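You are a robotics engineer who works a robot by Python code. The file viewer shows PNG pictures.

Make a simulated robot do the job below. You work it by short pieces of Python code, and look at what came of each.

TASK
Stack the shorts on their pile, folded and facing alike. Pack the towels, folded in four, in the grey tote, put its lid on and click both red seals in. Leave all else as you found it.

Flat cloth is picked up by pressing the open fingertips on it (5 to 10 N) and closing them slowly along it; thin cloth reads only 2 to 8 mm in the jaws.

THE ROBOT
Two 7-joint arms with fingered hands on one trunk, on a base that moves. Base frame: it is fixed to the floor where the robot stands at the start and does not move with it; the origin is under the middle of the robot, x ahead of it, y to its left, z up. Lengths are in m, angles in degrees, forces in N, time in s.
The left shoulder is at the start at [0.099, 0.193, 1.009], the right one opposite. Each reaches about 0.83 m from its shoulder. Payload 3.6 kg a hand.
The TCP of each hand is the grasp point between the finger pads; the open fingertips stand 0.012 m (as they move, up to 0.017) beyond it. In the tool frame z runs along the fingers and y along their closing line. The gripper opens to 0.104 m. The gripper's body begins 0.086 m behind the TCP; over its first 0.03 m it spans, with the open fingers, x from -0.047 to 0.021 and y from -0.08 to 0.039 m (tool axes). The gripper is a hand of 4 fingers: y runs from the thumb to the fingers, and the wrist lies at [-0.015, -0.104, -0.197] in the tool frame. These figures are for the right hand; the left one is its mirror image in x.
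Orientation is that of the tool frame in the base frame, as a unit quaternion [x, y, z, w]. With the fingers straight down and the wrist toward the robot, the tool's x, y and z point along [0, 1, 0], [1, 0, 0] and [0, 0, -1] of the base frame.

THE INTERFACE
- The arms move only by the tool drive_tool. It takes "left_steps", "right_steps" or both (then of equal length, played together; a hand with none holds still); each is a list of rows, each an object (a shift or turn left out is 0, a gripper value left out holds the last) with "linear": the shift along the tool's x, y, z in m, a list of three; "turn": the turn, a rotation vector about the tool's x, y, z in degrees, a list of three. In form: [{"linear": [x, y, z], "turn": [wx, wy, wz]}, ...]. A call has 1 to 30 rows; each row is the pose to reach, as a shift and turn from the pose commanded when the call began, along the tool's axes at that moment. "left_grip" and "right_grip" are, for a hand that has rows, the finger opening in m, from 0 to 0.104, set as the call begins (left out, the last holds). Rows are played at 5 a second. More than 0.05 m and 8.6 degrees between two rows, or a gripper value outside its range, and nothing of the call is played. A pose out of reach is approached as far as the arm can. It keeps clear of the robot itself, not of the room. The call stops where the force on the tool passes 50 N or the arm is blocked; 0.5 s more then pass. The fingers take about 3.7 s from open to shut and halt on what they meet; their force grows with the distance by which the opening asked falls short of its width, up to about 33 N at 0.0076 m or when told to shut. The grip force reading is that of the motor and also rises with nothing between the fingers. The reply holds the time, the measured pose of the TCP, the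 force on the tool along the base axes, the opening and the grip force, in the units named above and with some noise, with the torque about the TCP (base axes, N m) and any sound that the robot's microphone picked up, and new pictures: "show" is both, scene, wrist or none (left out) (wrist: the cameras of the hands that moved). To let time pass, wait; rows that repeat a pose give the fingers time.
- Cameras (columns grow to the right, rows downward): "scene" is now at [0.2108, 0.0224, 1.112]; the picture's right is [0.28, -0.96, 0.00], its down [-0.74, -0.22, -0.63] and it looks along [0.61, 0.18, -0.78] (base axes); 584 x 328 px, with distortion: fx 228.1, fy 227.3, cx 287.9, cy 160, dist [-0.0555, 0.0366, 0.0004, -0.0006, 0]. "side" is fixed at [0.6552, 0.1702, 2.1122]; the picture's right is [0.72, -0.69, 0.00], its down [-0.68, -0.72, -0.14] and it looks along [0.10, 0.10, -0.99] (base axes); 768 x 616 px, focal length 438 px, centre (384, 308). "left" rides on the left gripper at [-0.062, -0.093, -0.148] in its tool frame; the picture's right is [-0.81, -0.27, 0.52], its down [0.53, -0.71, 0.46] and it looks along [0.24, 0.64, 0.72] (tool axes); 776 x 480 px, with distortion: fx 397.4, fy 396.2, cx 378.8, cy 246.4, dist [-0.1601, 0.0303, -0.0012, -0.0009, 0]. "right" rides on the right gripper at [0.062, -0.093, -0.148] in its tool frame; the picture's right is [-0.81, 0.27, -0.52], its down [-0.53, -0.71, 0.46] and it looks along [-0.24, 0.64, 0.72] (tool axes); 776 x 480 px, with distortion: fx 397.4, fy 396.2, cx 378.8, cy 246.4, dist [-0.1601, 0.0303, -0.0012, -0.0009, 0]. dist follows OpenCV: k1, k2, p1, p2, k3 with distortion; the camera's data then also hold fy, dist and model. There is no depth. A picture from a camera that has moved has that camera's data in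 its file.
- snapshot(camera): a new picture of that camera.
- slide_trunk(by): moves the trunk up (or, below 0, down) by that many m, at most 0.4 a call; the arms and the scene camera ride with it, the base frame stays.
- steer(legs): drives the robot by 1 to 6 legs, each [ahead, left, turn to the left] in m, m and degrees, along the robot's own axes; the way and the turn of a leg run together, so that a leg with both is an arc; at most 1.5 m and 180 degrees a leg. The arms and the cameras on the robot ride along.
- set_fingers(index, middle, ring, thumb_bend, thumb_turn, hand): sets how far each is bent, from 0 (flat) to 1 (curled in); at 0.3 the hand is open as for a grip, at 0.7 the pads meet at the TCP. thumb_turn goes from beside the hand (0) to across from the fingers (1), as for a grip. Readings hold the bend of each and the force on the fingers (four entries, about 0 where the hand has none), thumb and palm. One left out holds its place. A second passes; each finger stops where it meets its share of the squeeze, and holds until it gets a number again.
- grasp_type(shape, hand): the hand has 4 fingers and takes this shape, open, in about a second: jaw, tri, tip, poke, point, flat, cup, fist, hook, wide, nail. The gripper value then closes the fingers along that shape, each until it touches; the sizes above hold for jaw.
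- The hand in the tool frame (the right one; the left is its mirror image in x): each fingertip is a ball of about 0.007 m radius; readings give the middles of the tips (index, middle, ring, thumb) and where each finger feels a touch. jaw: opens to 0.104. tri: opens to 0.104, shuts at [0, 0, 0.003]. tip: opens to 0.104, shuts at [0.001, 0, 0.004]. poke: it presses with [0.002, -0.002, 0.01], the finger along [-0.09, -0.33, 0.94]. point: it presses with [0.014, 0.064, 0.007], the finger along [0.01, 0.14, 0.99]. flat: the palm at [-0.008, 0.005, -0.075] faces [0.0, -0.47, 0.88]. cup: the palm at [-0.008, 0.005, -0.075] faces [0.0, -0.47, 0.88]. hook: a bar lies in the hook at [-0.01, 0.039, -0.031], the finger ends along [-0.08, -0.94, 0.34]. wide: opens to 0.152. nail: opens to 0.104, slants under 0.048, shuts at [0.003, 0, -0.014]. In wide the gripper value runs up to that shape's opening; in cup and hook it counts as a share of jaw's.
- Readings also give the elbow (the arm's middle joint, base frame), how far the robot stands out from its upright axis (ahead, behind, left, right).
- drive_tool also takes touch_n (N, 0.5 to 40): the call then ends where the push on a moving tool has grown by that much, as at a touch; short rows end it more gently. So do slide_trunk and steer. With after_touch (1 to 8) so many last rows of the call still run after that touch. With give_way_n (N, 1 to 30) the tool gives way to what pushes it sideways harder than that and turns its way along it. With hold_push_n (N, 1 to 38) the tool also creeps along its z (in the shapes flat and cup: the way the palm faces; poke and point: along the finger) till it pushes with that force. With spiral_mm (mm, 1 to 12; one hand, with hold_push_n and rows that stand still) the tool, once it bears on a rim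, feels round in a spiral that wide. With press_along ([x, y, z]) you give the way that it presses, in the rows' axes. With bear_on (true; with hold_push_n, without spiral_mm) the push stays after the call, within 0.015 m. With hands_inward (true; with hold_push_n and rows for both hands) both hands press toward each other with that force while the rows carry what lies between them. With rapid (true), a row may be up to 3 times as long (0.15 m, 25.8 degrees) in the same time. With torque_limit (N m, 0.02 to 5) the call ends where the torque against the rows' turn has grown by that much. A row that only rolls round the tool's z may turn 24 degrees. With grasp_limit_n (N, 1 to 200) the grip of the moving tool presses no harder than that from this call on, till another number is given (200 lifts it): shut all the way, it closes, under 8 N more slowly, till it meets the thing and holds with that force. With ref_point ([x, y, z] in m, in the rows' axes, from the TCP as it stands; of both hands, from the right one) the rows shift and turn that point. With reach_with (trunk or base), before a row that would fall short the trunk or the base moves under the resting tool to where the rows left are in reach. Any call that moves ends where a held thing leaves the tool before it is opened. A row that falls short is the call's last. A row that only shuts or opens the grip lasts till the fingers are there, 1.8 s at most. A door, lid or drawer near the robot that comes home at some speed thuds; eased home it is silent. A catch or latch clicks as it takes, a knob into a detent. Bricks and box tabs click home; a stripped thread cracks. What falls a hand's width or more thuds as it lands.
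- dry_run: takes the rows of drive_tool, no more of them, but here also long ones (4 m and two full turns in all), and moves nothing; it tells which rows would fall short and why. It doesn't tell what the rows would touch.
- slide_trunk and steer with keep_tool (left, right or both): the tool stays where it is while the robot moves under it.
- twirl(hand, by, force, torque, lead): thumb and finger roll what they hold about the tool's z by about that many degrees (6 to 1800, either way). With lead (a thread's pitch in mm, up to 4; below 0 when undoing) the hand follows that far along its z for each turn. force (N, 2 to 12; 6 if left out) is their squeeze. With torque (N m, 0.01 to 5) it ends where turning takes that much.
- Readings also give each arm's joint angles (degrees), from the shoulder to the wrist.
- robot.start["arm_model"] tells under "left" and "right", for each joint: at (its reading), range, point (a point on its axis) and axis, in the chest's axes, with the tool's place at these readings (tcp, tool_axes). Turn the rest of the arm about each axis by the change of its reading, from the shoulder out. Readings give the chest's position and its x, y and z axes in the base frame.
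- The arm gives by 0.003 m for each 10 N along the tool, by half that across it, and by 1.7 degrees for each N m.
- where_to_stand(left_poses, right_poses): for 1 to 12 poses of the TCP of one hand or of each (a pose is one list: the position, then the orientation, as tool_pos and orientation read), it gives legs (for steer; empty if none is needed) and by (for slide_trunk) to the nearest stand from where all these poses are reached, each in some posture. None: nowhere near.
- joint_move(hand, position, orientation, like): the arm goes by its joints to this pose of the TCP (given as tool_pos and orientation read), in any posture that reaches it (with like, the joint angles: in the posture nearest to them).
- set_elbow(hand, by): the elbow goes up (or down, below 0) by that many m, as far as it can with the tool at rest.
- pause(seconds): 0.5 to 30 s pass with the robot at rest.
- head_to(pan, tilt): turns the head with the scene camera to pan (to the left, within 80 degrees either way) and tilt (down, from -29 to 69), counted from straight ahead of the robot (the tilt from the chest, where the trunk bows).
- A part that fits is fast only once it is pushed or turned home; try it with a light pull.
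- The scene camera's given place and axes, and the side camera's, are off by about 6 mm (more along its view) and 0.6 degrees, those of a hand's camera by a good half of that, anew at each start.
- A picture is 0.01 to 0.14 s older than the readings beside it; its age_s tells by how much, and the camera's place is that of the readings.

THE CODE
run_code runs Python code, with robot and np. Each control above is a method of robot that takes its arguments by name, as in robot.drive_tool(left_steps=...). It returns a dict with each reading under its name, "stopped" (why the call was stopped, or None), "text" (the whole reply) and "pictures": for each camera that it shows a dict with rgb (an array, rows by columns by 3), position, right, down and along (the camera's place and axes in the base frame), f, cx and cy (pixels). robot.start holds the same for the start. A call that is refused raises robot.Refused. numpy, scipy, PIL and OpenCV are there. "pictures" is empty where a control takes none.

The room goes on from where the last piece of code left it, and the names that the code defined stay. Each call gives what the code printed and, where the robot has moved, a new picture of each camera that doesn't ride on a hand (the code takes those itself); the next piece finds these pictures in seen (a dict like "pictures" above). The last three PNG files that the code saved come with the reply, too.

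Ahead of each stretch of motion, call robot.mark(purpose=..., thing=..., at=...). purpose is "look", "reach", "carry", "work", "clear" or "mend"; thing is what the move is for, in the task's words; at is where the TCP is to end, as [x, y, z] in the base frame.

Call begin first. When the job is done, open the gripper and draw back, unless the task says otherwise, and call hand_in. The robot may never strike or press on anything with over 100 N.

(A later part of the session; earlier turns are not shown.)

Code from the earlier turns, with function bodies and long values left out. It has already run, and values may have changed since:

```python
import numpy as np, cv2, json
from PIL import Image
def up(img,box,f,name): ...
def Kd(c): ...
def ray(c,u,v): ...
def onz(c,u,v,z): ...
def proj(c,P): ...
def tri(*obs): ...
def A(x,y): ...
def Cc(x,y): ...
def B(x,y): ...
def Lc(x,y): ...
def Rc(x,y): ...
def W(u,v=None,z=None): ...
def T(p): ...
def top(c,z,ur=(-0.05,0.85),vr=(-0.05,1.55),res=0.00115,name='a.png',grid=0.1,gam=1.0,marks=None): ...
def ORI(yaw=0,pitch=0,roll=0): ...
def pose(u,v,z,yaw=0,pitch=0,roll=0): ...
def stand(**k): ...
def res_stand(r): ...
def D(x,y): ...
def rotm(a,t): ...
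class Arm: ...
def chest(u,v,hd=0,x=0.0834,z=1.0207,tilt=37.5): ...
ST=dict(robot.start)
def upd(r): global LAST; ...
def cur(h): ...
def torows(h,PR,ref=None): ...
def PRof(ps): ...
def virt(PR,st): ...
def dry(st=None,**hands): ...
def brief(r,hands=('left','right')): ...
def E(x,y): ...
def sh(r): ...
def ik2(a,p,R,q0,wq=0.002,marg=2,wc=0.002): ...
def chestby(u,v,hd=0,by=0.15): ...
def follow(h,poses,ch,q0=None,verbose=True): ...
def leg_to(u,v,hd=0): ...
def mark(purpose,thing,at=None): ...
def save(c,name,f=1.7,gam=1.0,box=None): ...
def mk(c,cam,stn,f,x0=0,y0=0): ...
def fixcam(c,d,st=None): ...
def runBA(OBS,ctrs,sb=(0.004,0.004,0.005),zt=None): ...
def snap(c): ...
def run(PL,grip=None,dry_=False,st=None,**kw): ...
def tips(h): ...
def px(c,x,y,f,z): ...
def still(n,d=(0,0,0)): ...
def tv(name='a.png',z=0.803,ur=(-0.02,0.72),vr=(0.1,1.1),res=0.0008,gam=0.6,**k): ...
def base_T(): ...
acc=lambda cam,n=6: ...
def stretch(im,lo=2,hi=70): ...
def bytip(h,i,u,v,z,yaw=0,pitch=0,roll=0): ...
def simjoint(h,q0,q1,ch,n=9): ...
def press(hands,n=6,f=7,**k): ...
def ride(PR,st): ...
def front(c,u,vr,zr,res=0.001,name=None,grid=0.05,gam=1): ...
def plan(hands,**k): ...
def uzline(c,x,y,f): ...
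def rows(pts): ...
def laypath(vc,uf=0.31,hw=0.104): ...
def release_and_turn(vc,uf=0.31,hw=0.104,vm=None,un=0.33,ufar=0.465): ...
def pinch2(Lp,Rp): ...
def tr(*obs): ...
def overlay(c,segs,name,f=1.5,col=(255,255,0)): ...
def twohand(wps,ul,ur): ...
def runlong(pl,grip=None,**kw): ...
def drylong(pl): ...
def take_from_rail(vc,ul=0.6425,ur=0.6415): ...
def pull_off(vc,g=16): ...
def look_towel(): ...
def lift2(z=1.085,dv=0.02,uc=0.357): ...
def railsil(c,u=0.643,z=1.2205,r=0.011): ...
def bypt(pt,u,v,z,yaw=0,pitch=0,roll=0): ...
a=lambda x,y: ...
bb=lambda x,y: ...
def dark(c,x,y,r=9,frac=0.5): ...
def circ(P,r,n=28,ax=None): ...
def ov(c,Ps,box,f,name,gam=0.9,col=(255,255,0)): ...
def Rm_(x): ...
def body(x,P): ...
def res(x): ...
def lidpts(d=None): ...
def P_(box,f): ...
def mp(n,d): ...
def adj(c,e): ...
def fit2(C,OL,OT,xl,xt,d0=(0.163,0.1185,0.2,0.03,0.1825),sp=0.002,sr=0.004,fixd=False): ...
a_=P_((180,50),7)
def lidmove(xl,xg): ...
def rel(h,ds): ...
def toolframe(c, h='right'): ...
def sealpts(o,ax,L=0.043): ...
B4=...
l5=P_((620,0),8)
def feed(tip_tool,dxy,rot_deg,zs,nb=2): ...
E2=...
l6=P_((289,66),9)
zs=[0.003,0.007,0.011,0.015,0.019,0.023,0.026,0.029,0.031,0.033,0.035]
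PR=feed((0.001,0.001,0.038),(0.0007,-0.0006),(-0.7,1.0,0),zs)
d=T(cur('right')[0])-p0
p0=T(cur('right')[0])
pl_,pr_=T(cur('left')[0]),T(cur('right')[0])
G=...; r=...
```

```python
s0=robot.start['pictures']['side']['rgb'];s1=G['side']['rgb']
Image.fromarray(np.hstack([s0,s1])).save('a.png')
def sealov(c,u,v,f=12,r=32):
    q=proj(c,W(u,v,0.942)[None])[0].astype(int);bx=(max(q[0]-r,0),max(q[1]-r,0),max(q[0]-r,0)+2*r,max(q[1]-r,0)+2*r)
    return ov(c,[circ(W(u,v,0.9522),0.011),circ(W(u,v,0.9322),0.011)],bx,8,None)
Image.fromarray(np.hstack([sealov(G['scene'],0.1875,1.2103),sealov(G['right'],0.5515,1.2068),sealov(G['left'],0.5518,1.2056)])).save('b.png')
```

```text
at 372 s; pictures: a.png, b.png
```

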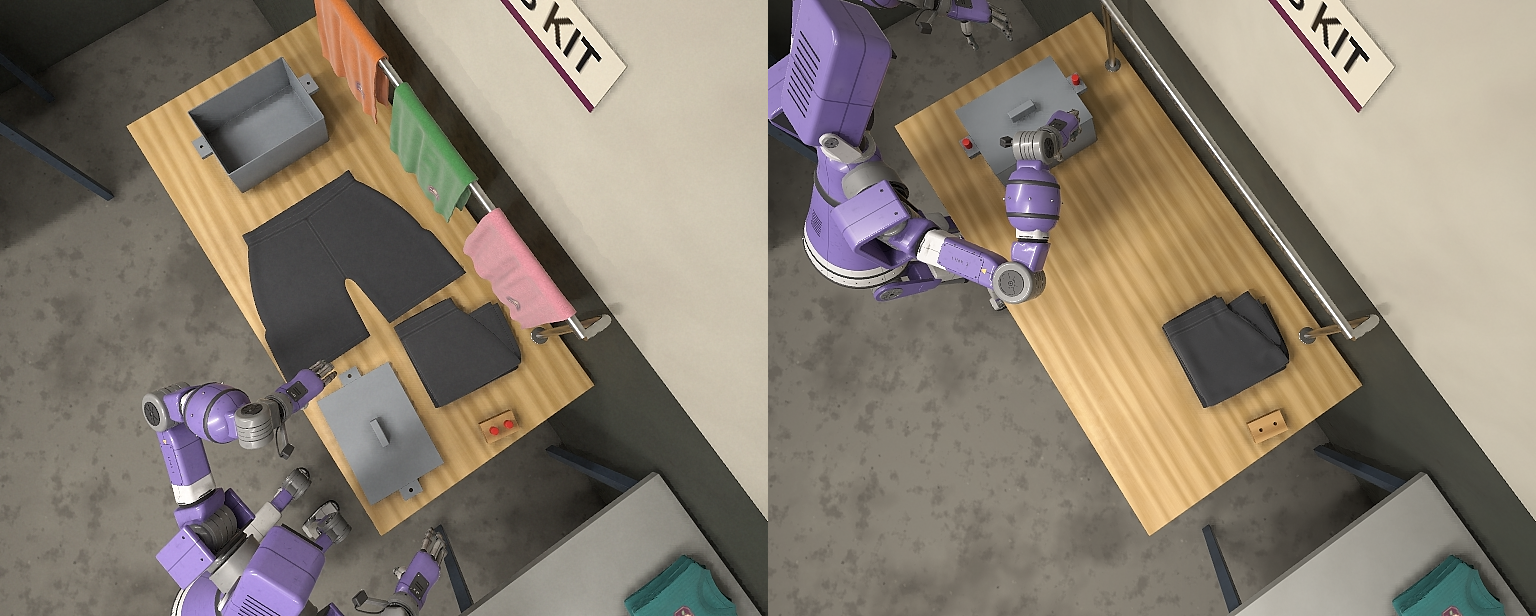

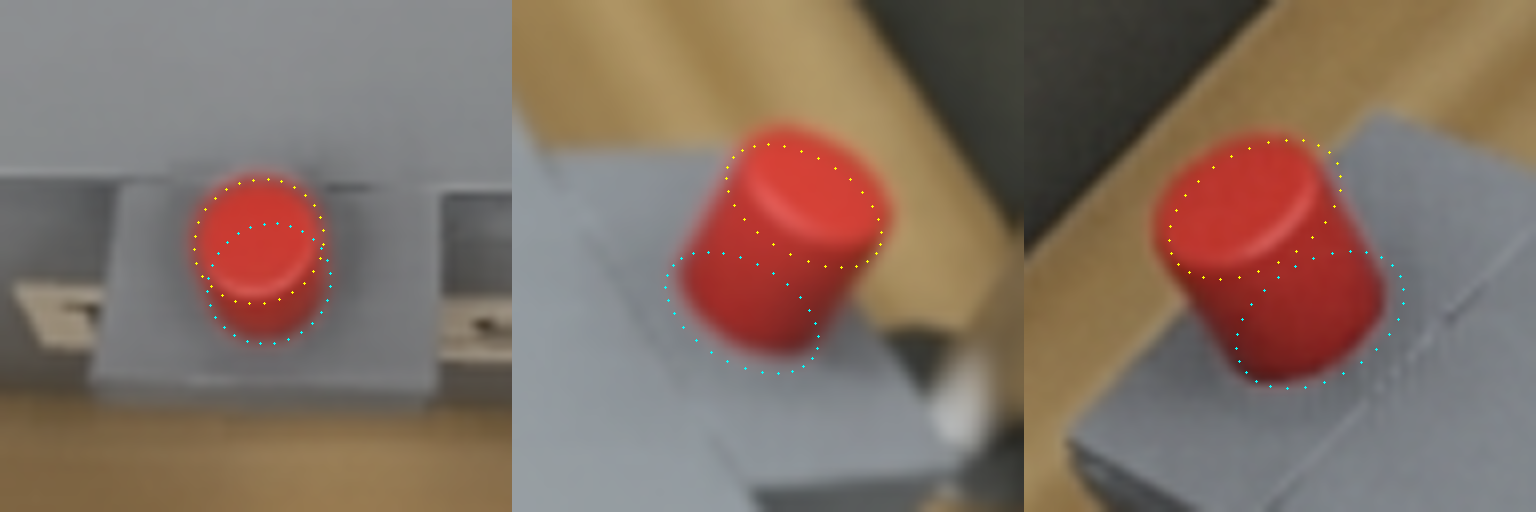

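```python
def bx(c,u,v,r=32):
    q=proj(c,W(u,v,0.942)[None])[0].astype(int);return (max(q[0]-r,0),max(q[1]-r,0))
gr=P_(bx(G['right'],0.5515,1.2068),8);gl=P_(bx(G['left'],0.5518,1.2056),8)
X,e=tri((G['right'],*gr(813-512,187)),(G['left'],*gl(1237-1024,198)));print('rear top',T(X).round(4),e)
X,e=tri((G['right'],*gr(968-512,468)),(G['left'],*gl(1378-1024,108)));print('rear tab corner R',T(X).round(4),e)
# silhouette fit of head height with the axis fixed to the tab's hole: front seal in the left camera, before/after
def redmask(c,box):
    g=c['rgb'][box[1]:box[3],box[0]:box[2]].astype(float);return (g[...,0]>1.6*g[...,1])&(g[...,0]>40)
print('front seal in left/right views', proj(G['left'],W(0.1875,1.2103,0.945)[None]),proj(G['right'],W(0.1875,1.2103,0.945)[None]))
for nm,u,v in(('front',0.1875,1.2103),('rear',0.5515,1.2062)):
    q=proj(G['side'],W(u,v,0.942)[None])[0].astype(int);b_=(q[0]-14,q[1]-14,q[0]+14,q[1]+14)
    g=G['side']['rgb'][b_[1]:b_[3],b_[0]:b_[2]].astype(float);w=np.clip(g[...,0]-g[...,1]-60,0,None)*(g[...,1]<90);yy,xx=np.mgrid[:28,:28]
    cen=np.array([b_[0]+(w*xx).sum()/w.sum(),b_[1]+(w*yy).sum()/w.sum()])
    hq=a_(151,677) if nm=='front' else a_(898,231)
    Hh=onz(G['side'],*hq,0.9287);zs_=np.linspace(0.93,0.96,301);pp=proj(G['side'],np.c_[np.tile(Hh[:2],(301,1)),zs_]);i=np.argmin(np.linalg.norm(pp-cen,axis=1));print(nm,'red centroid height',zs_[i].round(4),np.linalg.norm(pp[i]-cen).round(2))
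def rr(c,f=14,r=36,u=0.5515,v=1.2062):
    b=bx(c,u,v,r);return ov(c,[],(b[0],b[1],b[0]+2*r,b[1]+2*r),8,None,0.6)
Image.fromarray(np.hstack([rr(G['right']),rr(G['left'])])).save('a.png')
save(G['left'],'b.png',1.4,0.8)
```

```text
rear top [0.5514 1.207  0.9555] [0.0001, 0.0001]
rear tab corner R [0.57   1.1755 0.9333] [0.0005, 0.0005]
front seal in left/right views [[1901.17537062  710.96382194]] [[-458.5223621   152.10996907]]
front red centroid height 0.9526 0.03
rear red centroid height 0.9483 0.06
at 372 s; pictures: a.png, b.png
```

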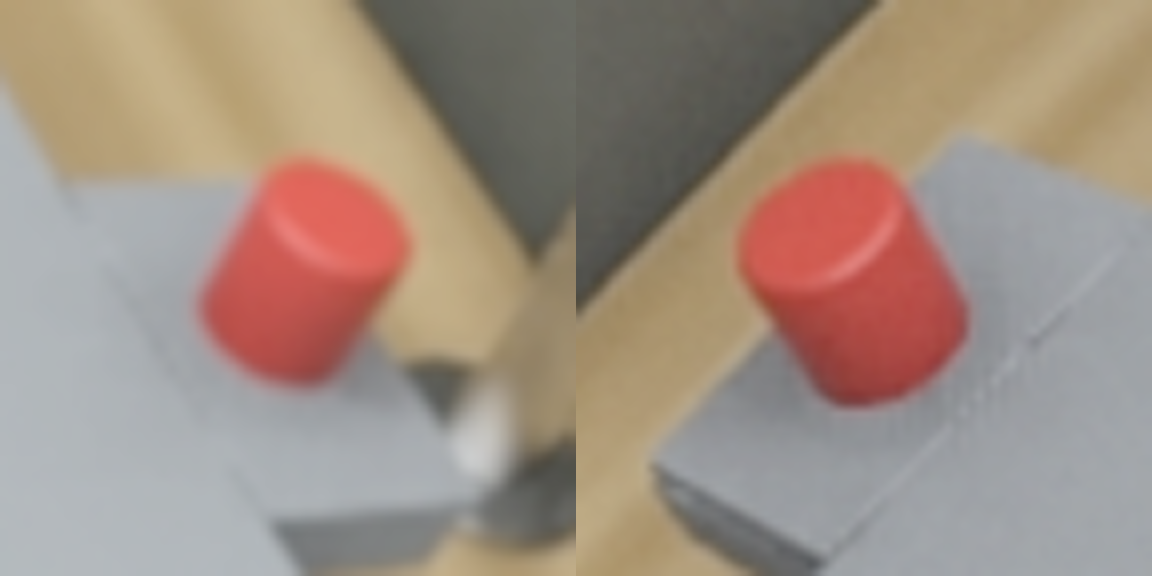

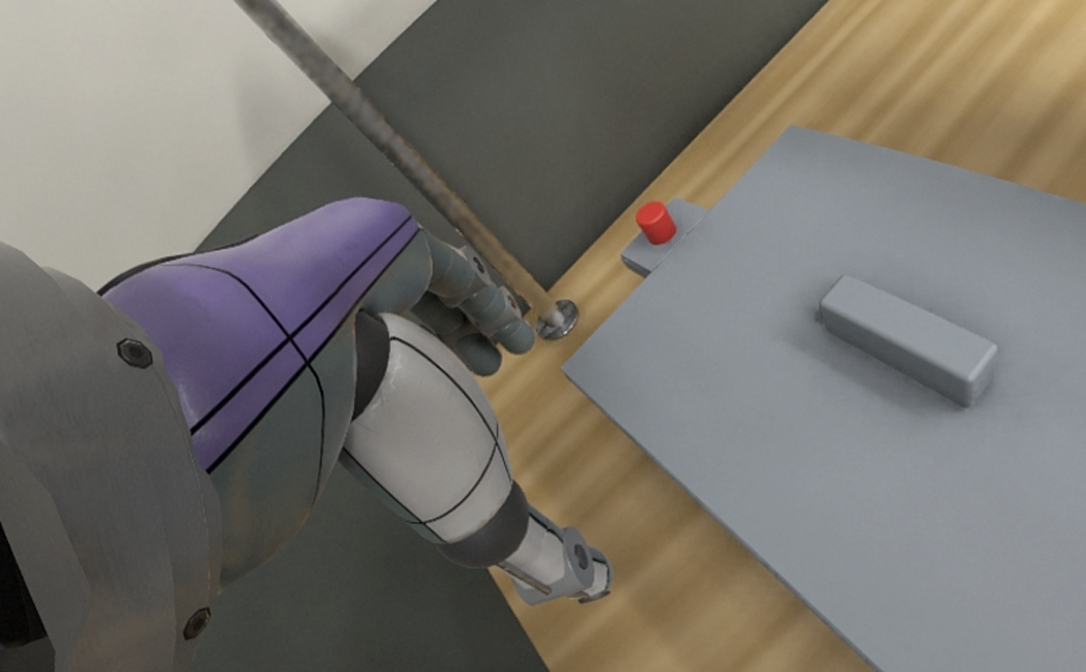

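```python
def gapfit(c,Hw,pt,r=0.011):
    # height over the tab at which the head's lower rim passes through the seen silhouette point
    best=[]
    for g in np.arange(-0.002,0.006,0.0001):
        P=proj(c,circ(Hw+[0,0,g],r,360));i=np.argmax(P[:,1]);best.append((abs(P[i,1]-pt[1]),g,P[i,0]-pt[0]))
    return np.round(min(best),4)
Hf=onz(B4['left'],*l5(424,809),0.9322);Hr=onz(E2['left'],*l6(633,650),0.9322)
f7=P_((620,0),7);f8=P_((289,76),8)
print('front before',gapfit(B4['left'],Hf,f7(335,806)),'after',gapfit(B4['left'],Hf,f7(345,822)))
print('rear before',gapfit(E2['left'],Hr,f8(505,582)),'after',gapfit(E2['left'],Hr,f8(505,592)))
```

```text
front before [3.5800e-02 8.0000e-04 4.0996e+00] after [ 7.0500e-02 -8.0000e-04  2.5743e+00]
rear before [ 0.0034  0.0017 -0.6669] after [2.920e-02 3.000e-04 4.313e-01]
at 372 s; pictures: none, as the robot has not moved
```

Request:
hand_in()

```text
Handed in.
```

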